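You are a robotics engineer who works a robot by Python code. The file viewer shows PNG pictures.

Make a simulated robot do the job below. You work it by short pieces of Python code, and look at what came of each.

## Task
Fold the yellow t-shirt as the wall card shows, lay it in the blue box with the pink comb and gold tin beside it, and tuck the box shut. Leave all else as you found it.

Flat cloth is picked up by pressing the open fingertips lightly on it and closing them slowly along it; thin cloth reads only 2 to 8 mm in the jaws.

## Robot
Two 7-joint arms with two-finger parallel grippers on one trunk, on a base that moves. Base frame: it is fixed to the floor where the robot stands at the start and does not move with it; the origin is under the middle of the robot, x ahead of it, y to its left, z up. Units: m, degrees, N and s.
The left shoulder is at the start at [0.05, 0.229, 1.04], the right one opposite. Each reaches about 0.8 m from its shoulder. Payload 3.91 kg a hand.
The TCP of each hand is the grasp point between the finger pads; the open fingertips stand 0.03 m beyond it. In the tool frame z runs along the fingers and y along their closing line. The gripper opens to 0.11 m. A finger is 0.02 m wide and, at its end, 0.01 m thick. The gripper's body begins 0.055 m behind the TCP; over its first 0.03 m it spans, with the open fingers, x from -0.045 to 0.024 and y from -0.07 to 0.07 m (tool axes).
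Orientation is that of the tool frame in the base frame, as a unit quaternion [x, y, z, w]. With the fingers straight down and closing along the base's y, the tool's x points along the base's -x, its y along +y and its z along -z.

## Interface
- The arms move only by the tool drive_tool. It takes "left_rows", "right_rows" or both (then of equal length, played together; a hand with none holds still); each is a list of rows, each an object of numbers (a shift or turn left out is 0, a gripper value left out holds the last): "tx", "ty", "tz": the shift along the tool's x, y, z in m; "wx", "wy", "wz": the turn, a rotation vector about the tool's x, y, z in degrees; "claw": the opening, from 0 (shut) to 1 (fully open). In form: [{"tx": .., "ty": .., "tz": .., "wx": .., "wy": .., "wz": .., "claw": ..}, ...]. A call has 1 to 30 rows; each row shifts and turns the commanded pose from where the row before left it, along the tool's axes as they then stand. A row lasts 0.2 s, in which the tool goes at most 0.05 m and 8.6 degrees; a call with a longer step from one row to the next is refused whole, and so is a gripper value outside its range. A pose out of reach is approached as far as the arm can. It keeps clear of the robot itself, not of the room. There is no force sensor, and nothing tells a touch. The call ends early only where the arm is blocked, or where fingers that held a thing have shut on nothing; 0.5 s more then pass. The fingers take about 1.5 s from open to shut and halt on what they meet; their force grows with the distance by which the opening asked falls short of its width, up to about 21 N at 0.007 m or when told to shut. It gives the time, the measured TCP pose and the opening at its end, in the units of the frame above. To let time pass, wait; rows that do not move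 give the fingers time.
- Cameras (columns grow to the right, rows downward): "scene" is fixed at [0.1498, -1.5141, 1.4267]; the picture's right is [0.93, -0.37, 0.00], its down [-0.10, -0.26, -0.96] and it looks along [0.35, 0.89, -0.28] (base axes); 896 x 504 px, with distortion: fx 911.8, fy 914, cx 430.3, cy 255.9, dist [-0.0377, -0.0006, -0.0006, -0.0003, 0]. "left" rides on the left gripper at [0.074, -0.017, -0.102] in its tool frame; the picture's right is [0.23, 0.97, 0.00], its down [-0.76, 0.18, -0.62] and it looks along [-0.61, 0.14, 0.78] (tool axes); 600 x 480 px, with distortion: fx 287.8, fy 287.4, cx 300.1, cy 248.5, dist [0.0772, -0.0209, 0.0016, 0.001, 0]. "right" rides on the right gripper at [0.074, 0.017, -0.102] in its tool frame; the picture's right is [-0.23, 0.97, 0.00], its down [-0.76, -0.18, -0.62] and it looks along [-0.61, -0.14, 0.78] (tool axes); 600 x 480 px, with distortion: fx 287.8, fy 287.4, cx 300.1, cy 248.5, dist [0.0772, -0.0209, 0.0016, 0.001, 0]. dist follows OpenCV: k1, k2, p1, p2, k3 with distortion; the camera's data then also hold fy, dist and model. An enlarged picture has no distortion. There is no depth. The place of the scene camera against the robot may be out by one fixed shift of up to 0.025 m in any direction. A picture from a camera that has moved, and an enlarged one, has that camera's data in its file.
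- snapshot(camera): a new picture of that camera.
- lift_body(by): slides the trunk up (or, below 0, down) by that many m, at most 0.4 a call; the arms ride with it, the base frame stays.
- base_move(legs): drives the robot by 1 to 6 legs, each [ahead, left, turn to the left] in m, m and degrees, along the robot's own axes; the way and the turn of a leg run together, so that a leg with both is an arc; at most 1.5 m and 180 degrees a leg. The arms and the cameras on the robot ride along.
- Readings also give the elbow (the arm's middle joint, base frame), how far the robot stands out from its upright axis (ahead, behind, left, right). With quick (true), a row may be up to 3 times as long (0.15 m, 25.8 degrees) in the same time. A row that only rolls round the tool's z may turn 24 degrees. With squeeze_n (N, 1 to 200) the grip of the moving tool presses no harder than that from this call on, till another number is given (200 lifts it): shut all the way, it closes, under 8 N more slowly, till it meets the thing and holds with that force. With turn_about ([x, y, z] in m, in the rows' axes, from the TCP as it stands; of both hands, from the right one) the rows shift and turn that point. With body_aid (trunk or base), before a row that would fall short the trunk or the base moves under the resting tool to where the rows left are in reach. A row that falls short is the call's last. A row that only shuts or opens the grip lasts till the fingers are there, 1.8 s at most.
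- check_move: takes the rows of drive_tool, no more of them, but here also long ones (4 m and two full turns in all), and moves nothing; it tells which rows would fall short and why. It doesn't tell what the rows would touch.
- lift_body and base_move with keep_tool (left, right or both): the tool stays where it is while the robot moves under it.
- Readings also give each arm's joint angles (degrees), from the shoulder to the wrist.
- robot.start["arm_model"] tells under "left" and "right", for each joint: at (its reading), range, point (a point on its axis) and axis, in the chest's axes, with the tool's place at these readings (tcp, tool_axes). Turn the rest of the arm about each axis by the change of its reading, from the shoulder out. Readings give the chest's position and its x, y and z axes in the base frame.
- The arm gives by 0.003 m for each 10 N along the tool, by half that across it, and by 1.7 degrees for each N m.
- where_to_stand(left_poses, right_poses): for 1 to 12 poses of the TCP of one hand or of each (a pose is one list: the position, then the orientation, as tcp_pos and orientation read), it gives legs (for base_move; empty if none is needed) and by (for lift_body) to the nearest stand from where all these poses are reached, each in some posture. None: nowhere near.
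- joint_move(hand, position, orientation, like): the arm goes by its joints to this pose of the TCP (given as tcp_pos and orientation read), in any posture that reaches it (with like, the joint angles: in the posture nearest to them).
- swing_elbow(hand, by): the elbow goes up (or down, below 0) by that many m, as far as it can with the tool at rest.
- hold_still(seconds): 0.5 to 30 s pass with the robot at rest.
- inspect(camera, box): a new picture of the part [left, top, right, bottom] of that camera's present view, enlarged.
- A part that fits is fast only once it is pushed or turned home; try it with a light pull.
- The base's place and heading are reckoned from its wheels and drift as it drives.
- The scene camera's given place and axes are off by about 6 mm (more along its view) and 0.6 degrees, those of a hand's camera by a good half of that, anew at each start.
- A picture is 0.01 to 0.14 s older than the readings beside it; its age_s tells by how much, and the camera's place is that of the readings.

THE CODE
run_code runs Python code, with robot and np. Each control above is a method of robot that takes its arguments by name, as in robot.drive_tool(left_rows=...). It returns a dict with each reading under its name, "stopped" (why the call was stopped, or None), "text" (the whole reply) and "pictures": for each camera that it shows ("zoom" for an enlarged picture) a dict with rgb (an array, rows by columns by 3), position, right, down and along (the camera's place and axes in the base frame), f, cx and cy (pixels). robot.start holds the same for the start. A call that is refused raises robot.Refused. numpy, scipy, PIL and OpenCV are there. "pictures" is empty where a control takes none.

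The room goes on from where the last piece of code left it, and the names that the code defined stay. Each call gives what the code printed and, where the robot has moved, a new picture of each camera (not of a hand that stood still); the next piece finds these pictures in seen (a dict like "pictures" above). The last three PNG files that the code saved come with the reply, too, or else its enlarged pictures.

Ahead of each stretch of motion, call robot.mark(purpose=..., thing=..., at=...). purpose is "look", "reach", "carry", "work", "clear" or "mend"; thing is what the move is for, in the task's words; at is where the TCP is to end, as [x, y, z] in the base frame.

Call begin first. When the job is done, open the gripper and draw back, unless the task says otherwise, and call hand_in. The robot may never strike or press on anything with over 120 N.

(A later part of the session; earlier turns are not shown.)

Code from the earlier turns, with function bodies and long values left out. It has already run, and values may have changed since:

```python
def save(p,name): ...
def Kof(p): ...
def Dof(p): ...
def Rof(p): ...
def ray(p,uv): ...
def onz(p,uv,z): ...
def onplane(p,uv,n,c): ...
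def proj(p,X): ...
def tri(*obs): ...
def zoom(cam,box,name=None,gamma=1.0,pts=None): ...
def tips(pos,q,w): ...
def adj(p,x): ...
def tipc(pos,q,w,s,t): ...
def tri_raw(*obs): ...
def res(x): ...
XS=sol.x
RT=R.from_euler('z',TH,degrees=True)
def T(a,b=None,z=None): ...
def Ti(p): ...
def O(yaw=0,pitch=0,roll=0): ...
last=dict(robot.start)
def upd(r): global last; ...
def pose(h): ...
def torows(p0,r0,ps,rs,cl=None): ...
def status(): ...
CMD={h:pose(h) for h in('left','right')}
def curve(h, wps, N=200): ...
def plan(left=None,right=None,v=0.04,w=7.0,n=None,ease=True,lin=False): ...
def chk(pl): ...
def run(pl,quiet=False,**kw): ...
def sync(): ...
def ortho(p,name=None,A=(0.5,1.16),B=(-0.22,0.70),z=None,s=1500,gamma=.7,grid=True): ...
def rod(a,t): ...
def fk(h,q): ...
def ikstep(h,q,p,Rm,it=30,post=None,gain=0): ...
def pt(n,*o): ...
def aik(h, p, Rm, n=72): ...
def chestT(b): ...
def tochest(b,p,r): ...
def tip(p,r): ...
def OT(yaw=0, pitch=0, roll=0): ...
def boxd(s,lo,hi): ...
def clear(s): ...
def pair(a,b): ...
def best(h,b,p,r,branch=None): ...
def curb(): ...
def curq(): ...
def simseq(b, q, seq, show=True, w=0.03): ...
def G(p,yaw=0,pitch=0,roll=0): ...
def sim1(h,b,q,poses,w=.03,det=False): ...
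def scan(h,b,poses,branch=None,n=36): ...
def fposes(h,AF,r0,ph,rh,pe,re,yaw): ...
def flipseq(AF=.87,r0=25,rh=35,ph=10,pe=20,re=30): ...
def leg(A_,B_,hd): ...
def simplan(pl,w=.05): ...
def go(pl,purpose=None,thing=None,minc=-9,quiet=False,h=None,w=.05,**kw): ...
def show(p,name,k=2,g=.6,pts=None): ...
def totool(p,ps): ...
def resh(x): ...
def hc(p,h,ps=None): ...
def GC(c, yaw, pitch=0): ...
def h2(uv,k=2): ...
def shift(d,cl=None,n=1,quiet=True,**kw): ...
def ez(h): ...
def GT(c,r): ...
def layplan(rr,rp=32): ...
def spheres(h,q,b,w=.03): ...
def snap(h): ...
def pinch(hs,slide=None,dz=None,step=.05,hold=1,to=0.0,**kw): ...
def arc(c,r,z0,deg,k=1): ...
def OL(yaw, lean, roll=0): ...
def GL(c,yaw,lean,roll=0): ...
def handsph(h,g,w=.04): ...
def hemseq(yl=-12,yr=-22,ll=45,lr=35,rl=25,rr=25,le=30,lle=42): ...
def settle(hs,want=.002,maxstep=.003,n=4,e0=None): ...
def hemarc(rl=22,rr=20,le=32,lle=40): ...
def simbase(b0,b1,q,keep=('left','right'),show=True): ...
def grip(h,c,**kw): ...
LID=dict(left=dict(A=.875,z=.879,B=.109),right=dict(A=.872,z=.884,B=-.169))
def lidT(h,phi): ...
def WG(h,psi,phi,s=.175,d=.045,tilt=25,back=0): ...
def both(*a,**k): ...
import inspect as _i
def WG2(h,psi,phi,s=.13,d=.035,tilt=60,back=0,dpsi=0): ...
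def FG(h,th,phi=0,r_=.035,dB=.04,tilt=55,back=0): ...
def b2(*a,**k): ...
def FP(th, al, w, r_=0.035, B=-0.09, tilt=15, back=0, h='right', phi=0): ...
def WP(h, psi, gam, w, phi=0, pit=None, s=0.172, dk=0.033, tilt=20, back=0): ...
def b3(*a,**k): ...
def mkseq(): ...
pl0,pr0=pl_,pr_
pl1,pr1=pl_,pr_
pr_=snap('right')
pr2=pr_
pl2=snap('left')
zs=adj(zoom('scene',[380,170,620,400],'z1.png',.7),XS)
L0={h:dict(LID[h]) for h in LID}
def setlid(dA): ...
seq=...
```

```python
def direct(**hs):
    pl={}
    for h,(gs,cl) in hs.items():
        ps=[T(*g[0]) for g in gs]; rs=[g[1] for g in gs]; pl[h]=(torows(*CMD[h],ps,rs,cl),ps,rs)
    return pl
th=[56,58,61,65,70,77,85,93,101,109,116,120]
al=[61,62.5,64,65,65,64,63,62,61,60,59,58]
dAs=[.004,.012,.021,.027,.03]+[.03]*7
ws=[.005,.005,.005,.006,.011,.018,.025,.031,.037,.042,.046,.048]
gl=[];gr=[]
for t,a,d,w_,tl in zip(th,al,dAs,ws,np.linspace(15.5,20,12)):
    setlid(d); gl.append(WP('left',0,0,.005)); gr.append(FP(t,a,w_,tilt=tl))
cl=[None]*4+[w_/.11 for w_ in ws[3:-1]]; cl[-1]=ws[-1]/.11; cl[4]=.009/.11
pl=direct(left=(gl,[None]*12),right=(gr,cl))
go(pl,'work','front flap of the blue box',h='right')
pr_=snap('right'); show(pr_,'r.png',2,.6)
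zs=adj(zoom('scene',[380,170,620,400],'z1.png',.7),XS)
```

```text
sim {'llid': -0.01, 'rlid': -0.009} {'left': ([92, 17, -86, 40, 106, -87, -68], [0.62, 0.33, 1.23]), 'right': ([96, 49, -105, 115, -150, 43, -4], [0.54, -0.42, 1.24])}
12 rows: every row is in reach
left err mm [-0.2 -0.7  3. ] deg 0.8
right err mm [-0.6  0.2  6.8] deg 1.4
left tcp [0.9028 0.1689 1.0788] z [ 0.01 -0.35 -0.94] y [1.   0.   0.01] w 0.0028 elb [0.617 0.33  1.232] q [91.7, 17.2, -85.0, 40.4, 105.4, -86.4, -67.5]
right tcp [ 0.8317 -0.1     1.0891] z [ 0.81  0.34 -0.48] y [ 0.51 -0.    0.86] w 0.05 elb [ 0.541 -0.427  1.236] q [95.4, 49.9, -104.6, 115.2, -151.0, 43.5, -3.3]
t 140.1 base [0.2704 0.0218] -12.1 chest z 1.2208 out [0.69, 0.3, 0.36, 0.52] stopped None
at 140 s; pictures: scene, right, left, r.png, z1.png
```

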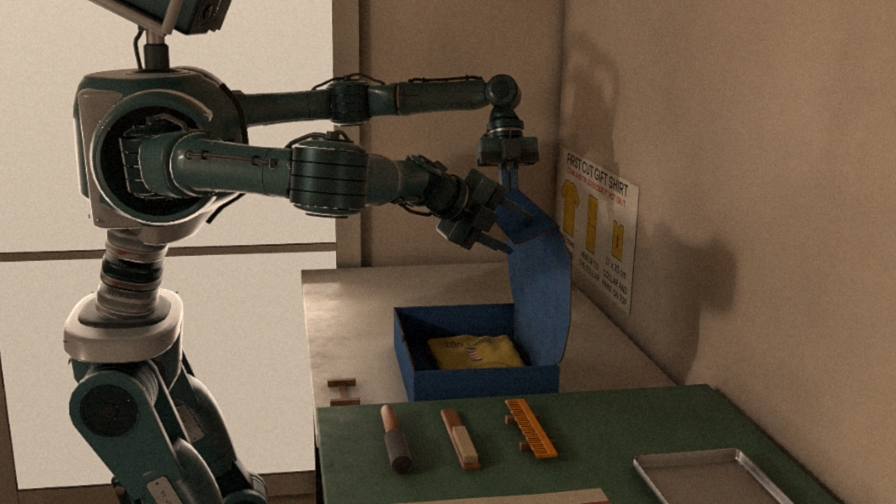

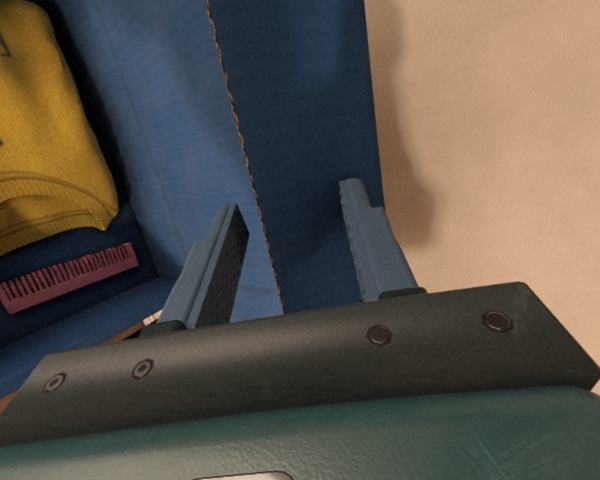

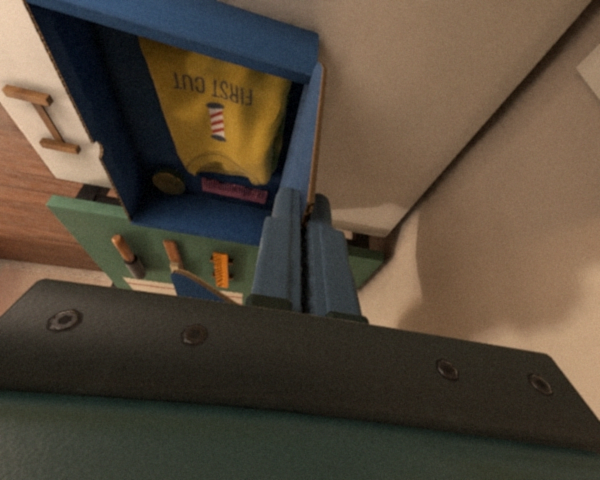

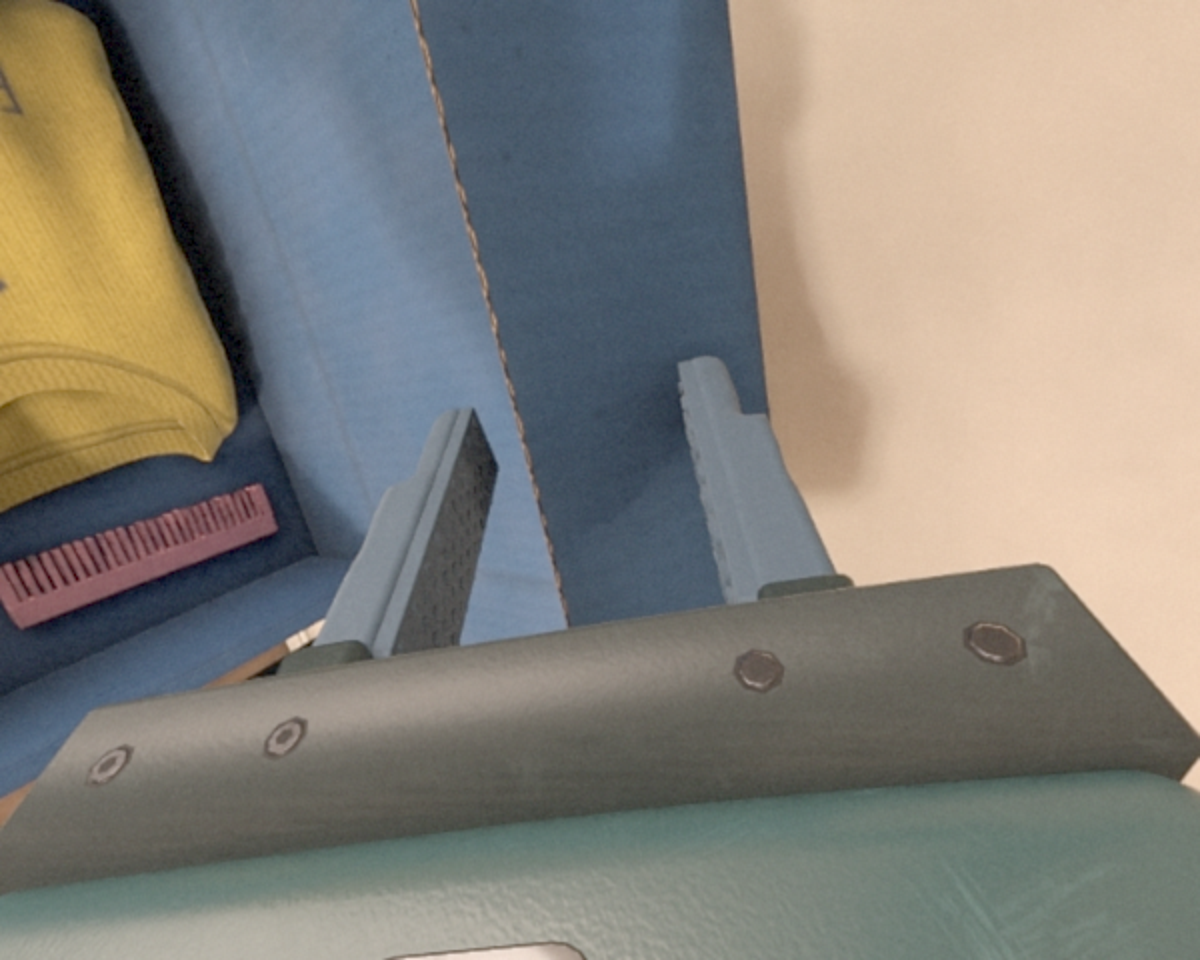

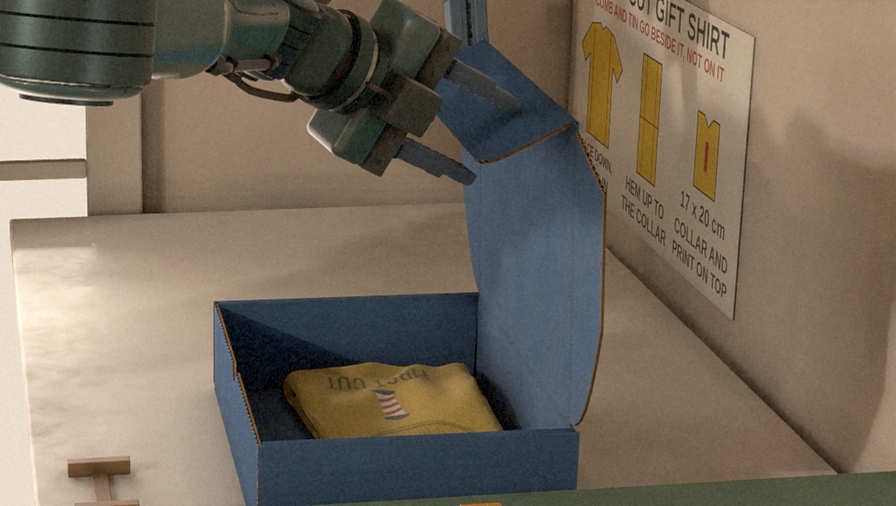

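```python
nB=RT.apply([0,1,0])
def flapang(z,c,t,B=-.172):
    a=Ti(onplane(z,c,nB,B)); b=Ti(onplane(z,t,nB,B)); d=b-a; return a.round(4),b.round(4),round(np.degrees(np.arctan2(-d[0],d[2])),1)
print(flapang(zs,(578,121),(505,157)))
pl=plan(right=[FP(100,58,.048,tilt=20),FP(80,56,.048,tilt=20),FP(62,54,.048,tilt=20,back=.004)],v=.012,w=4)
go(pl,'clear','front flap of the blue box')
pr_=snap('right'); show(pr_,'r.png',2,.6)
zs=adj(zoom('scene',[380,170,620,400],'z1.png',.7),XS)
```

```text
(array([ 0.897 , -0.172 ,  1.1025]), array([ 0.8467, -0.172 ,  1.079 ]), np.float64(115.0))
sim {'llid': -0.01, 'rlid': -0.002} {'right': ([104, 49, -106, 114, -133, 44, -12], [0.54, -0.42, 1.27])}
6 rows: every row is in reach
right err mm [-0.2 -0.4  0.5] deg 0.3
left tcp [0.9037 0.169  1.0786] z [ 0.01 -0.35 -0.94] y [1.   0.   0.01] w 0.0028 elb [0.617 0.33  1.232] q [91.8, 17.1, -85.0, 40.2, 105.4, -86.5, -67.5]
right tcp [ 0.8306 -0.102   1.1215] z [ 0.76  0.35 -0.55] y [0.59 0.   0.81] w 0.048 elb [ 0.538 -0.425  1.27 ] q [104.6, 49.4, -106.6, 114.1, -133.1, 43.8, -11.3]
t 141.7 base [0.2704 0.0217] -12.1 chest z 1.2205 out [0.69, 0.3, 0.36, 0.52] stopped None
at 142 s; pictures: scene, right, r.png, z1.png
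```

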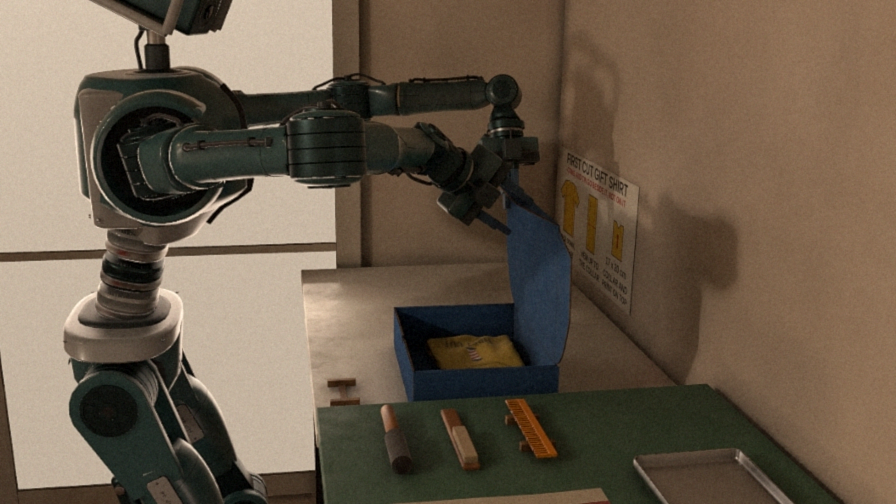

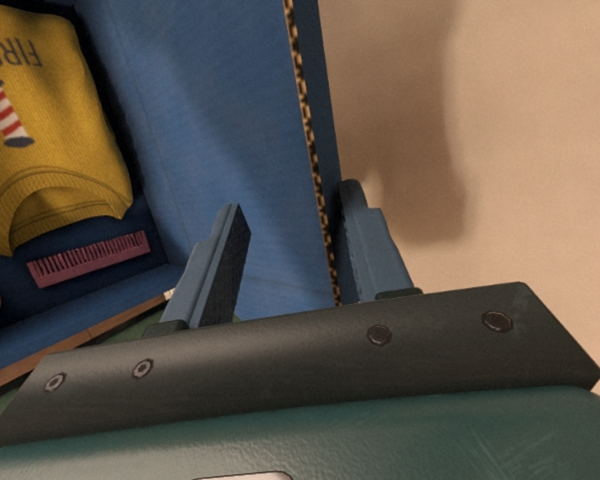

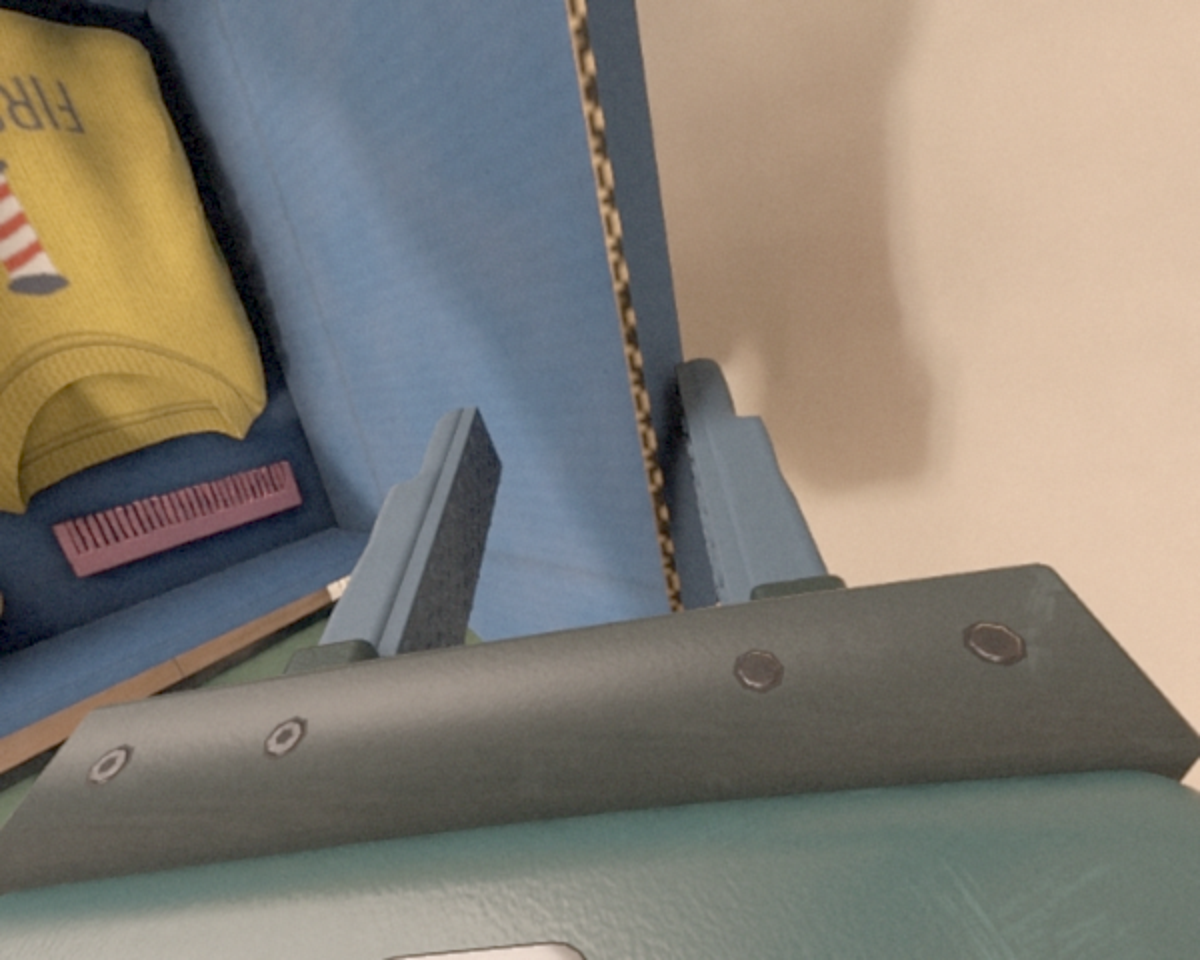

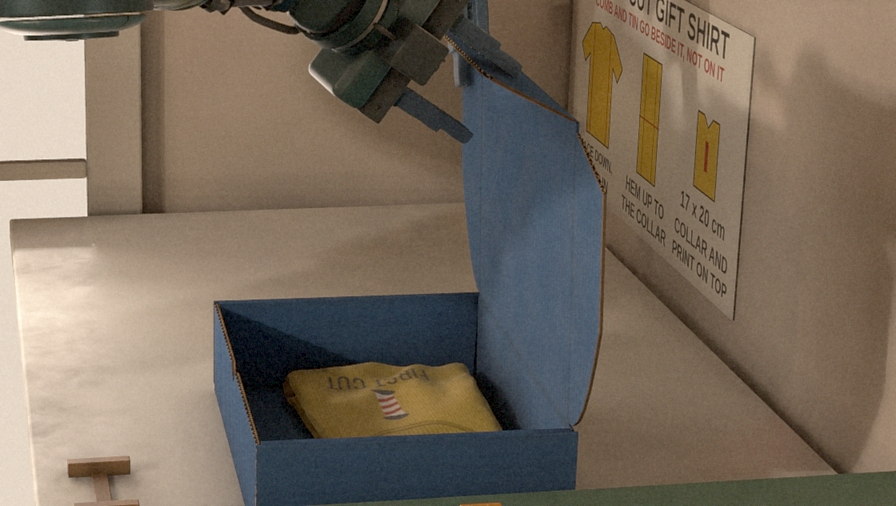

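```python
pl=plan(right=[FP(62,48,.048,B=-.19,tilt=20,back=.014),G((.872,-.235,1.118),-90,20,20)+(.4,),WP('right',0,0,.005,back=.05)+(.36,)],v=.03,w=7)
go(pl,'reach','right wing of the blue box')
pr3=snap('right'); show(pr3,'r.png',2,.6)
zs=adj(zoom('scene',[380,170,620,400],'z1.png',.7),XS)
```

```text
sim {'llid': -0.01, 'rlid': -0.0} {'right': ([104, 27, -108, 36, -53, 90, -81], [0.6, -0.33, 1.28])}
13 rows: every row is in reach
right err mm [-1.1 -0.8 -0.4] deg 0.6
left tcp [0.9037 0.169  1.0785] z [ 0.01 -0.35 -0.94] y [1.   0.   0.01] w 0.0028 elb [0.617 0.33  1.232] q [91.7, 17.1, -85.0, 40.1, 105.5, -86.5, -67.6]
right tcp [ 0.8994 -0.2396  1.1264] z [-0.01  0.35 -0.94] y [ 1.    0.   -0.01] w 0.0392 elb [ 0.602 -0.33   1.28 ] q [102.8, 28.1, -105.1, 36.5, -55.8, 91.0, -80.9]
t 144.7 base [0.2704 0.0217] -12.1 chest z 1.2219 out [0.69, 0.3, 0.36, 0.42] stopped None
at 145 s; pictures: scene, right, r.png, z1.png
```

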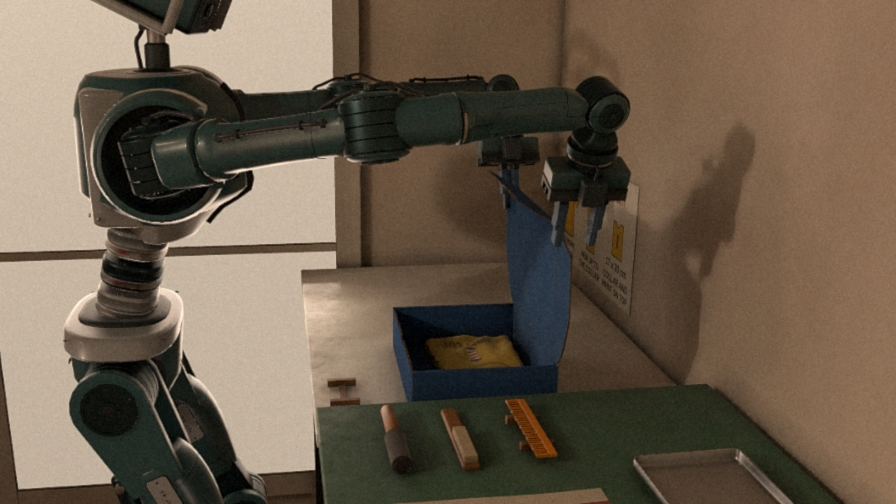

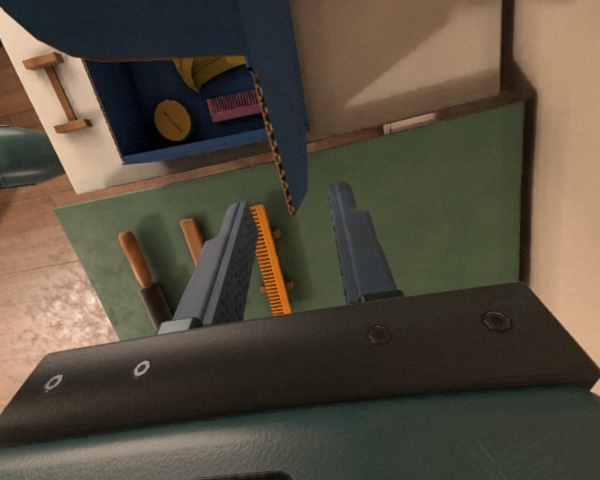

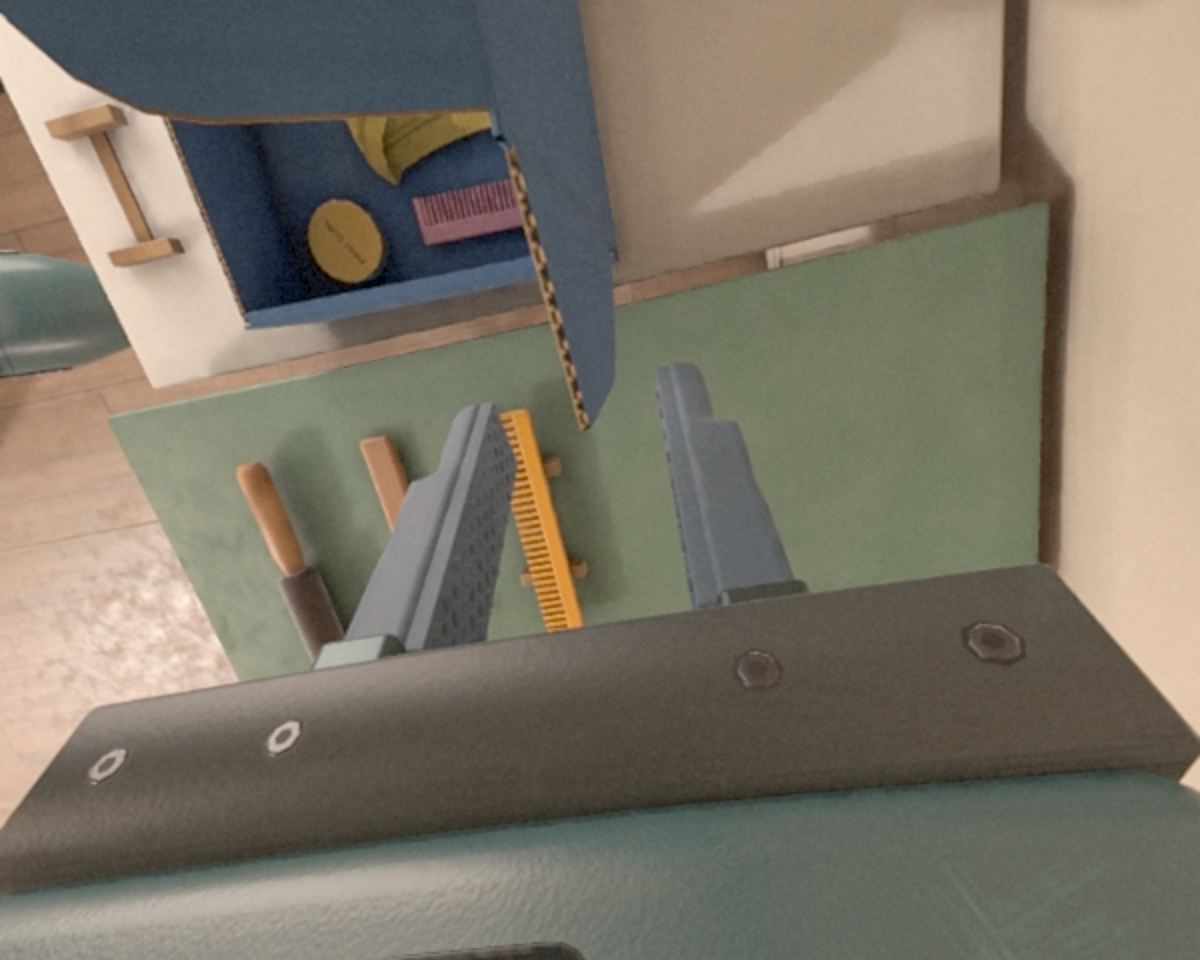

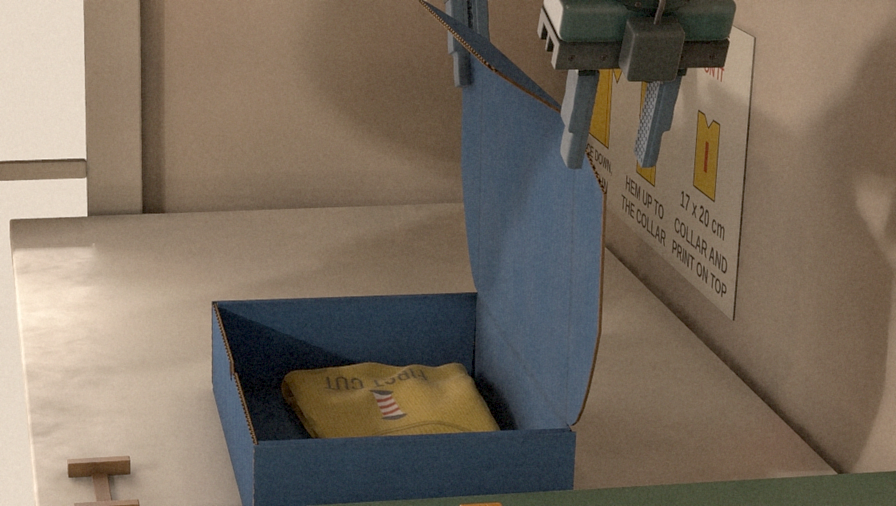

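```python
print('crease top',Ti(onz(pr3,np.array((508,146))/2-.25,1.102)).round(4),'outer top',Ti(onz(pr3,np.array((586,430))/2-.25,1.077)).round(4))
print('FR',Ti(onz(pr3,np.array((246,326))/2-.25,.883)).round(4),'BR',Ti(onz(pr3,np.array((616,256))/2-.25,.883)).round(4))
print('flap root',Ti(onz(pr3,np.array((492,110))/2-.25,1.104)).round(4))
for uv in [(170,117),(75,75),(0,14)]:
    print(uv,[Ti(onz(pr3,np.array(uv)/2-.25,z_)).round(4) for z_ in (1.125,1.135)])
pl3=snap('left'); show(pl3,'l.png',2,.6)
print(LID, ez('left'))
```

```text
crease top [ 0.8964 -0.1677  1.102 ] outer top [ 0.8954 -0.237   1.077 ]
FR [ 0.6703 -0.1676  0.883 ] BR [ 0.9049 -0.1765  0.883 ]
flap root [ 0.8952 -0.1613  1.104 ]
(170, 117) [array([ 0.8397, -0.1559,  1.125 ]), array([ 0.8464, -0.16  ,  1.135 ])]
(75, 75) [array([ 0.8253, -0.1461,  1.125 ]), array([ 0.8332, -0.151 ,  1.135 ])]
(0, 14) [array([ 0.8164, -0.1346,  1.125 ]), array([ 0.825 , -0.1405,  1.135 ])]
{'left': {'A': 0.903, 'z': 0.879, 'B': 0.117}, 'right': {'A': 0.9005000000000001, 'z': 0.883, 'B': -0.169}} 0.0027294228096794715
at 145 s; pictures: l.png
```

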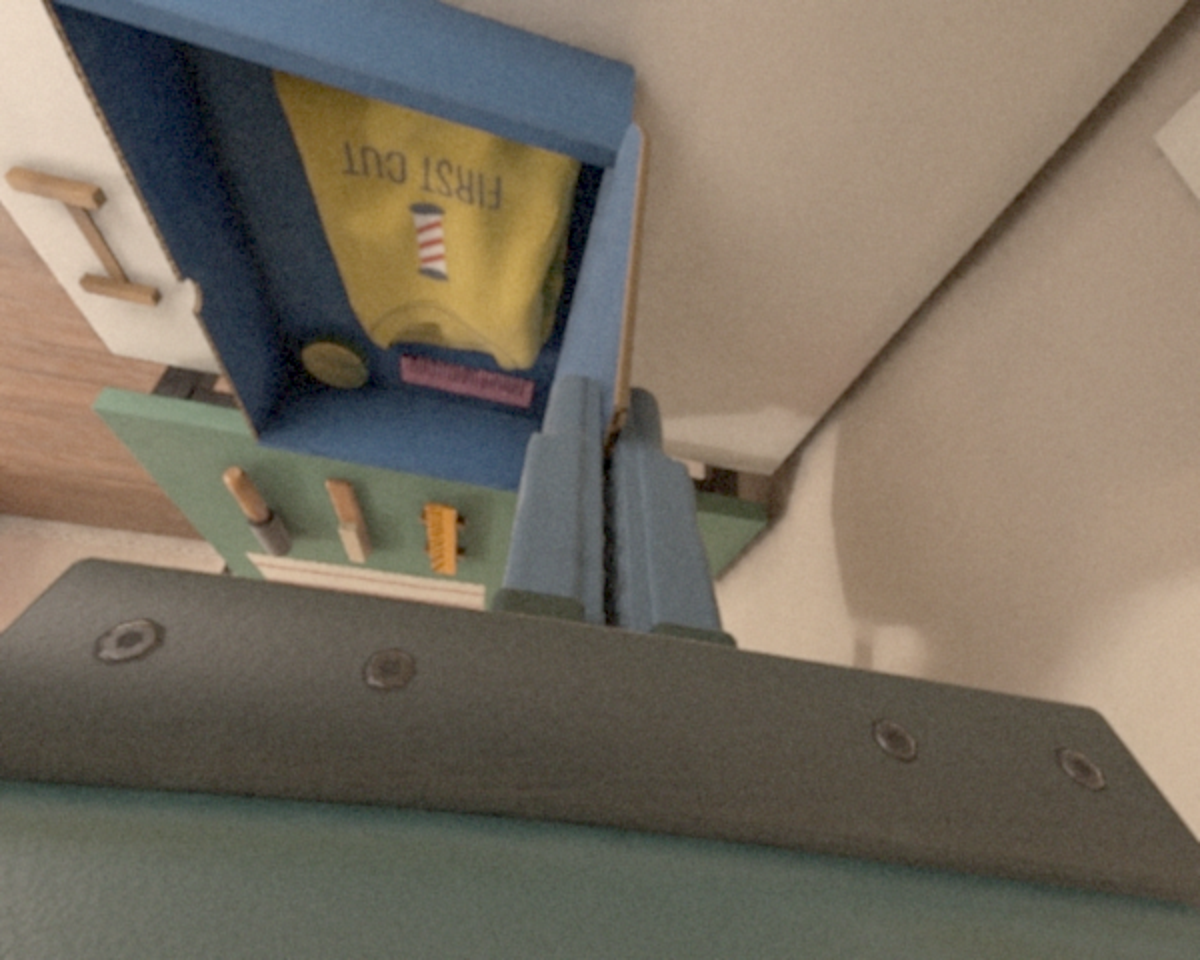

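```python
status()
for nm,uv,z_ in [('inner back',(605,168),.879),('outer top',(618,411),1.073),('wall inner top front',(62,8),.879),('FR',(257,440),.879),('bottom back',(635,68),.799)]:
    print(nm,Ti(onz(pl3,np.array(uv)/2-.25,z_)).round(4))
print('ref pl1',Ti(onz(pl1,np.array((603,138))/2-.25,.879)).round(4),Ti(onz(pl1,np.array((625,50))/2-.25,.799)).round(4),Ti(onz(pl1,np.array((610,292))/2-.25,1.073)).round(4))
X,e=tri((pl1,np.array((610,292))/2-.25),(pl0,np.array((664,630))/2-.25)); print(Ti(X),e)
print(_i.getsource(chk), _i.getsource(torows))
```

```text
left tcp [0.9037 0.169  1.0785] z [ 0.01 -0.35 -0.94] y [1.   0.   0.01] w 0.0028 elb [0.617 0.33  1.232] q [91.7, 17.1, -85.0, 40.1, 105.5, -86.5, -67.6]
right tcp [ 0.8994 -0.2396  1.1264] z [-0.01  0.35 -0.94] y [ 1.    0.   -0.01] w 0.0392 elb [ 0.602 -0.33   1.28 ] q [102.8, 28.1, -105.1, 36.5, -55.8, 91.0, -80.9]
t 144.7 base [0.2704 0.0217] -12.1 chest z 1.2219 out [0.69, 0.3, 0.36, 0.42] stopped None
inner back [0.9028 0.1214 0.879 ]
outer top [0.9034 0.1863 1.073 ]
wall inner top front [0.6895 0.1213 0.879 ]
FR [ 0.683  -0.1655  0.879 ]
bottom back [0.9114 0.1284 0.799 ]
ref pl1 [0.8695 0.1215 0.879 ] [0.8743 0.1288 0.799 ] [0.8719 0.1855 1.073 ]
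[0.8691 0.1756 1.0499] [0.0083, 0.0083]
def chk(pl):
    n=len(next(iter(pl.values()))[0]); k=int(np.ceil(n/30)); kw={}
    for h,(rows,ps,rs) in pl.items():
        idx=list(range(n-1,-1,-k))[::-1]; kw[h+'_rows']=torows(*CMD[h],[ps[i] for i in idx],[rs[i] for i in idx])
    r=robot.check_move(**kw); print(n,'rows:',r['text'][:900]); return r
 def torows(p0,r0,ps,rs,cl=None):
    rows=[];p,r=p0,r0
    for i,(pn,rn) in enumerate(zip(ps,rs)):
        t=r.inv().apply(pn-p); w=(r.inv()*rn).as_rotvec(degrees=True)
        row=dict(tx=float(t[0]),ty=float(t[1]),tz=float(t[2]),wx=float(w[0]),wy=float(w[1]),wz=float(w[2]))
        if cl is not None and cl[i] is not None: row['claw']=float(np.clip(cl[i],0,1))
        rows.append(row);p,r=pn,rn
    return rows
at 145 s; pictures: none, as the robot has not moved
```

```python
LID['left'].update(A=.904,B=.1185,z=.881); LID['right'].update(A=.898,B=-.168,z=.883)
DK={'left':.0315,'right':.033}
def b4(*a,**k): return {h:WP(h,*a,dk=DK[h],**k) for h in DK}
pl=plan(right=[b4(0,0,.005)['right']+(.2,)],v=.025)
go(pl,'reach','right wing of the blue box',quiet=True)
robot.mark(purpose='work',thing='side wings of the blue box',at=T(*b4(63,70,.005)['right'][0]).tolist())
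pinch(['right'],step=.07,hold=1,to=.015,squeeze_n=14,quiet=True)
print(last['right_gripper_width'])
gs=[2,7,14,22,30,38,46,54,61,67,70]
P=[b4(g-min(7,g/6),g,.005) for g in gs]
pl=direct(left=([p['left'] for p in P],[None]*len(P)),right=([p['right'] for p in P],[None]*len(P)))
go(pl,'work','side wings of the blue box',h='right')
pr4=snap('right'); show(pr4,'r.png',2,.6); pl4=snap('left'); show(pl4,'l.png',2,.6)
zs=adj(zoom('scene',[380,170,620,400],'z1.png',.7),XS)
```

```text
sim {'llid': -0.01, 'rlid': -0.006} {'right': ([99, 29, -106, 43, -57, 84, -78], [0.6, -0.34, 1.26])}
5 rows: every row is in reach
right err mm [-0.8 -0.9 -0.6] deg 0.3
right err mm [-0.2 -0.3 -0.1] deg 0.3
0.0028
sim {'llid': -0.01, 'rlid': -0.01} {'left': ([98, 28, -96, 81, 86, -72, 34], [0.6, 0.39, 1.26]), 'right': ([118, 39, -126, 88, -75, 56, 23], [0.55, -0.38, 1.33])}
11 rows: every row is in reach
left err mm [-0.8 -2.3  1.6] deg 1.0
right err mm [-0.7  0.8 -1. ] deg 0.8
left tcp [0.8569 0.1371 1.0794] z [ 0.32 -0.13 -0.94] y [ 0.35  0.94 -0.01] w 0.0036 elb [0.594 0.386 1.264] q [99.1, 28.1, -97.5, 81.5, 87.8, -70.5, 33.2]
right tcp [ 0.8497 -0.1887  1.0788] z [ 0.32  0.13 -0.94] y [ 0.35 -0.94 -0.01] w 0.0032 elb [ 0.552 -0.386  1.328] q [117.7, 39.4, -125.5, 88.1, -75.0, 55.6, 22.4]
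t 150.6 base [0.2704 0.0217] -12.1 chest z 1.2221 out [0.63, 0.3, 0.42, 0.49] stopped None
at 151 s; pictures: scene, right, left, r.png, l.png, z1.png
```

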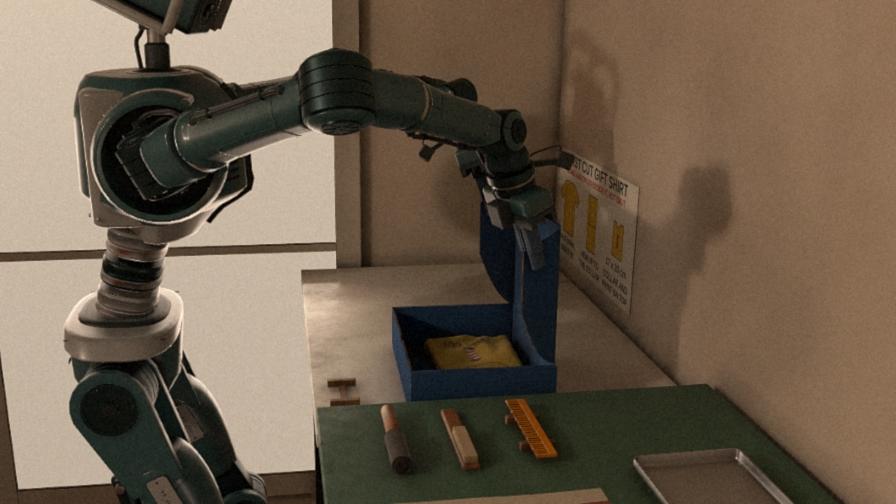

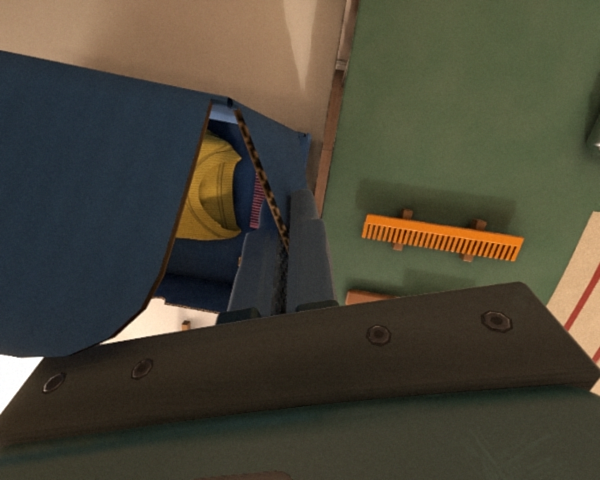

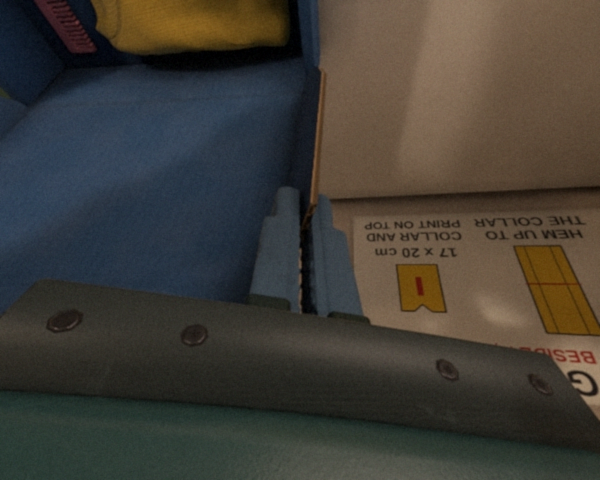

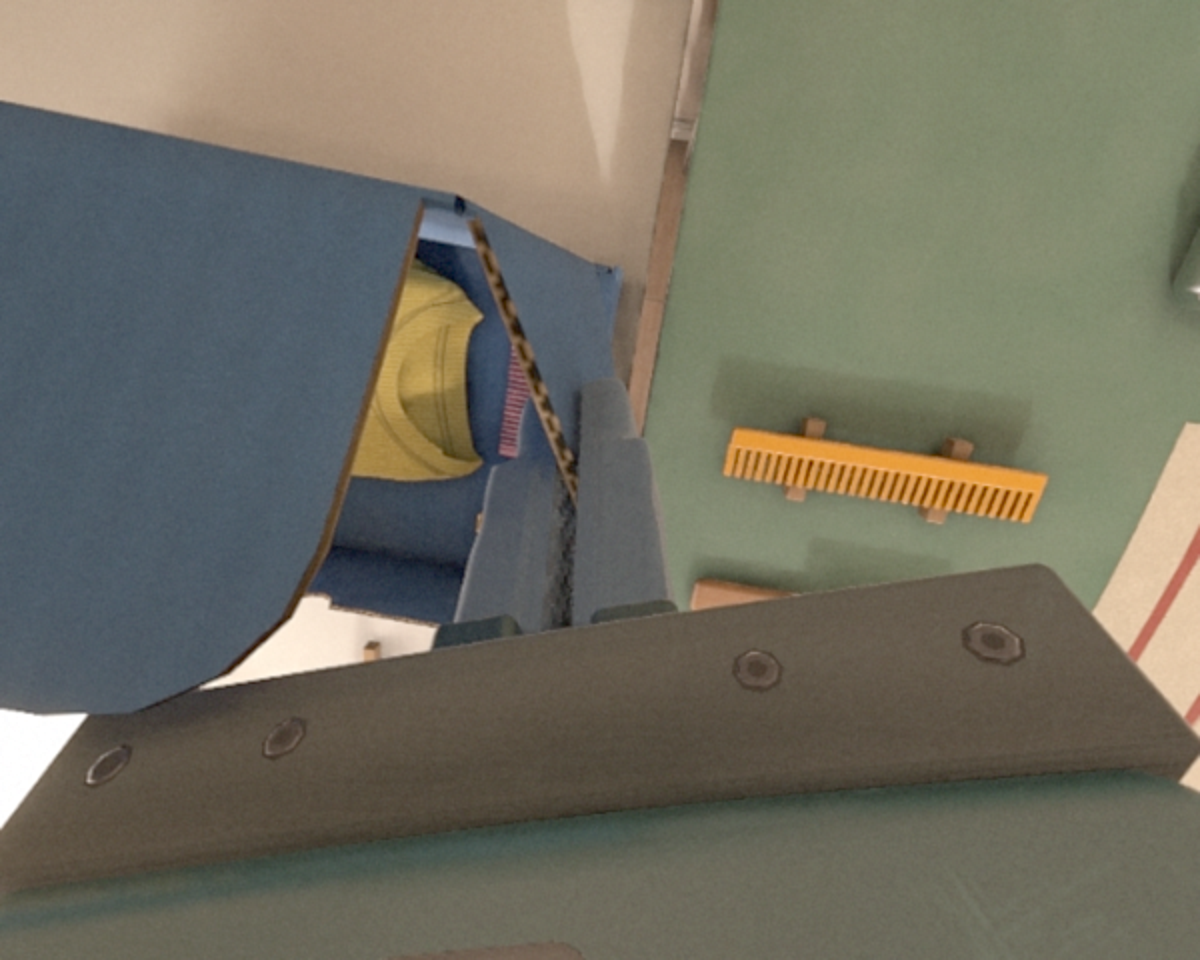

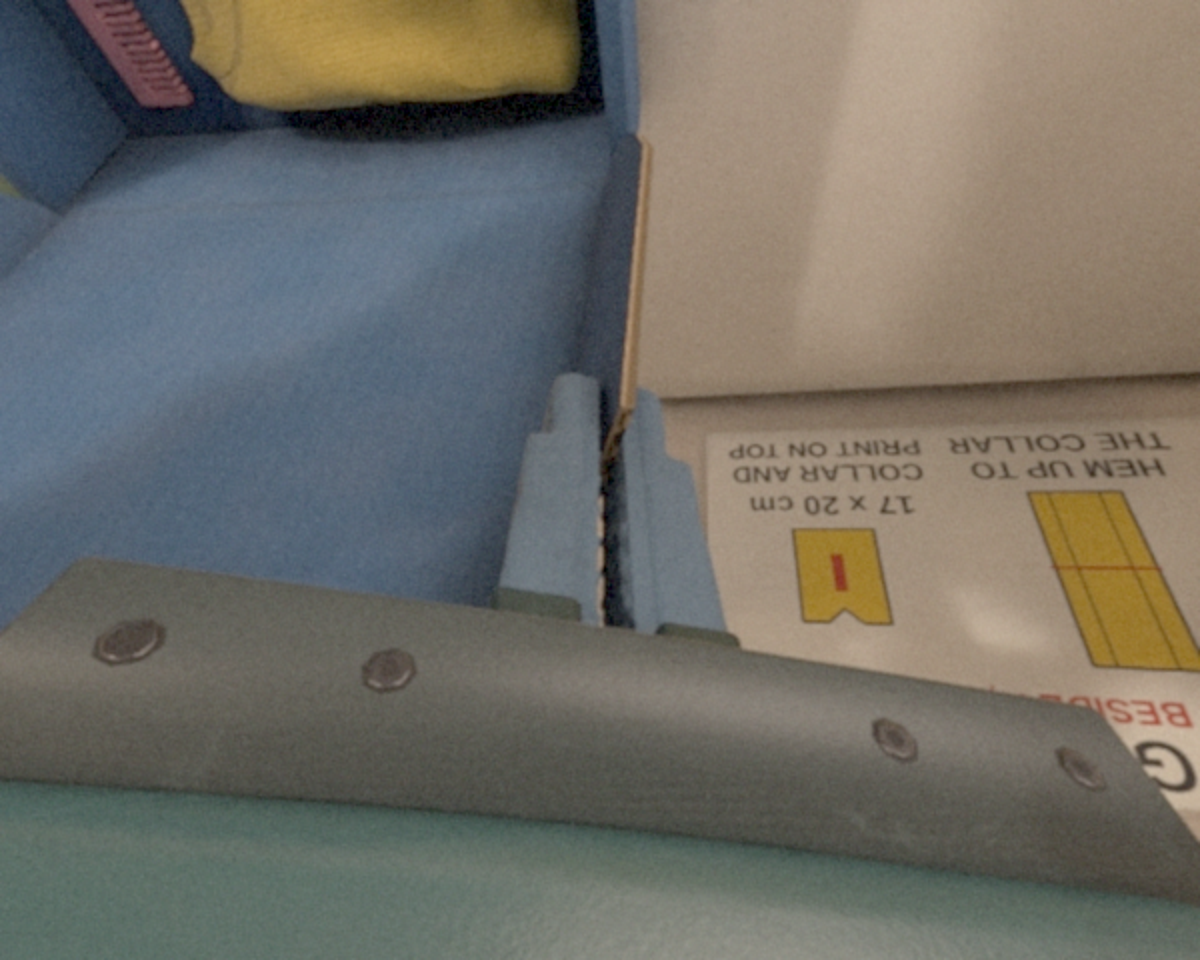

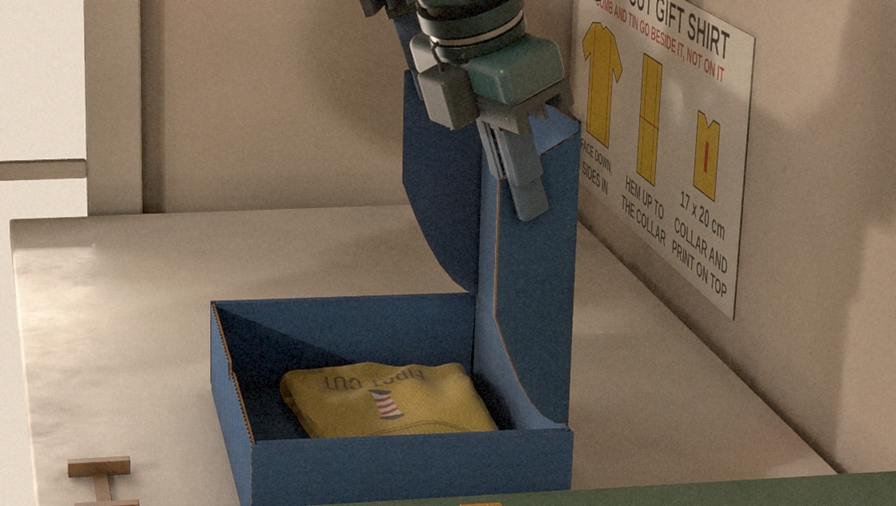

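```python
ps_=[65,68,71,75,79,83,87,91,95,98,101,102]
gm_=[69.5,68,64,58,51,43,35,27,19,11,4,2]
w__=[.006,.011,.017,.024,.031,.037,.042,.045,.046,.046,.046,.046]
P=[b4(a,g,w_) for a,g,w_ in zip(ps_,gm_,w__)]
cl=[None,.008/.11,.014/.11,.021/.11,.028/.11,.035/.11,.041/.11,.046/.11,None,None,None,None]
pl=direct(left=([p['left'] for p in P],cl),right=([p['right'] for p in P],cl))
go(pl,'work','side wings of the blue box',h='right')
pr4=snap('right'); show(pr4,'r.png',2,.6); pl4=snap('left'); show(pl4,'l.png',2,.6)
zs=adj(zoom('scene',[380,170,620,400],'z1.png',.7),XS)
```

```text
sim {'llid': -0.01, 'rlid': -0.01} {'left': ([93, 26, -89, 66, 106, -80, -49], [0.6, 0.37, 1.24]), 'right': ([105, 39, -110, 71, -58, 74, -61], [0.57, -0.38, 1.28])}
12 rows: every row is in reach
left err mm [ 0.3  2.2 -0.9] deg 0.7
right err mm [-0.2 -3.4 -0.4] deg 0.7
left tcp [0.8493 0.1354 1.0769] z [ 0.02 -0.34 -0.94] y [1.   0.05 0.  ] w 0.046 elb [0.602 0.374 1.236] q [92.8, 25.8, -88.3, 66.0, 105.7, -80.5, -48.7]
right tcp [ 0.8414 -0.1858  1.0794] z [ 0.01  0.34 -0.94] y [ 1.   -0.05 -0.  ] w 0.046 elb [ 0.57  -0.384  1.28 ] q [104.9, 39.5, -108.9, 71.5, -59.2, 74.7, -60.0]
t 153.2 base [0.2704 0.0217] -12.1 chest z 1.2219 out [0.64, 0.3, 0.41, 0.48] stopped None
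at 153 s; pictures: scene, right, left, r.png, l.png, z1.png
```

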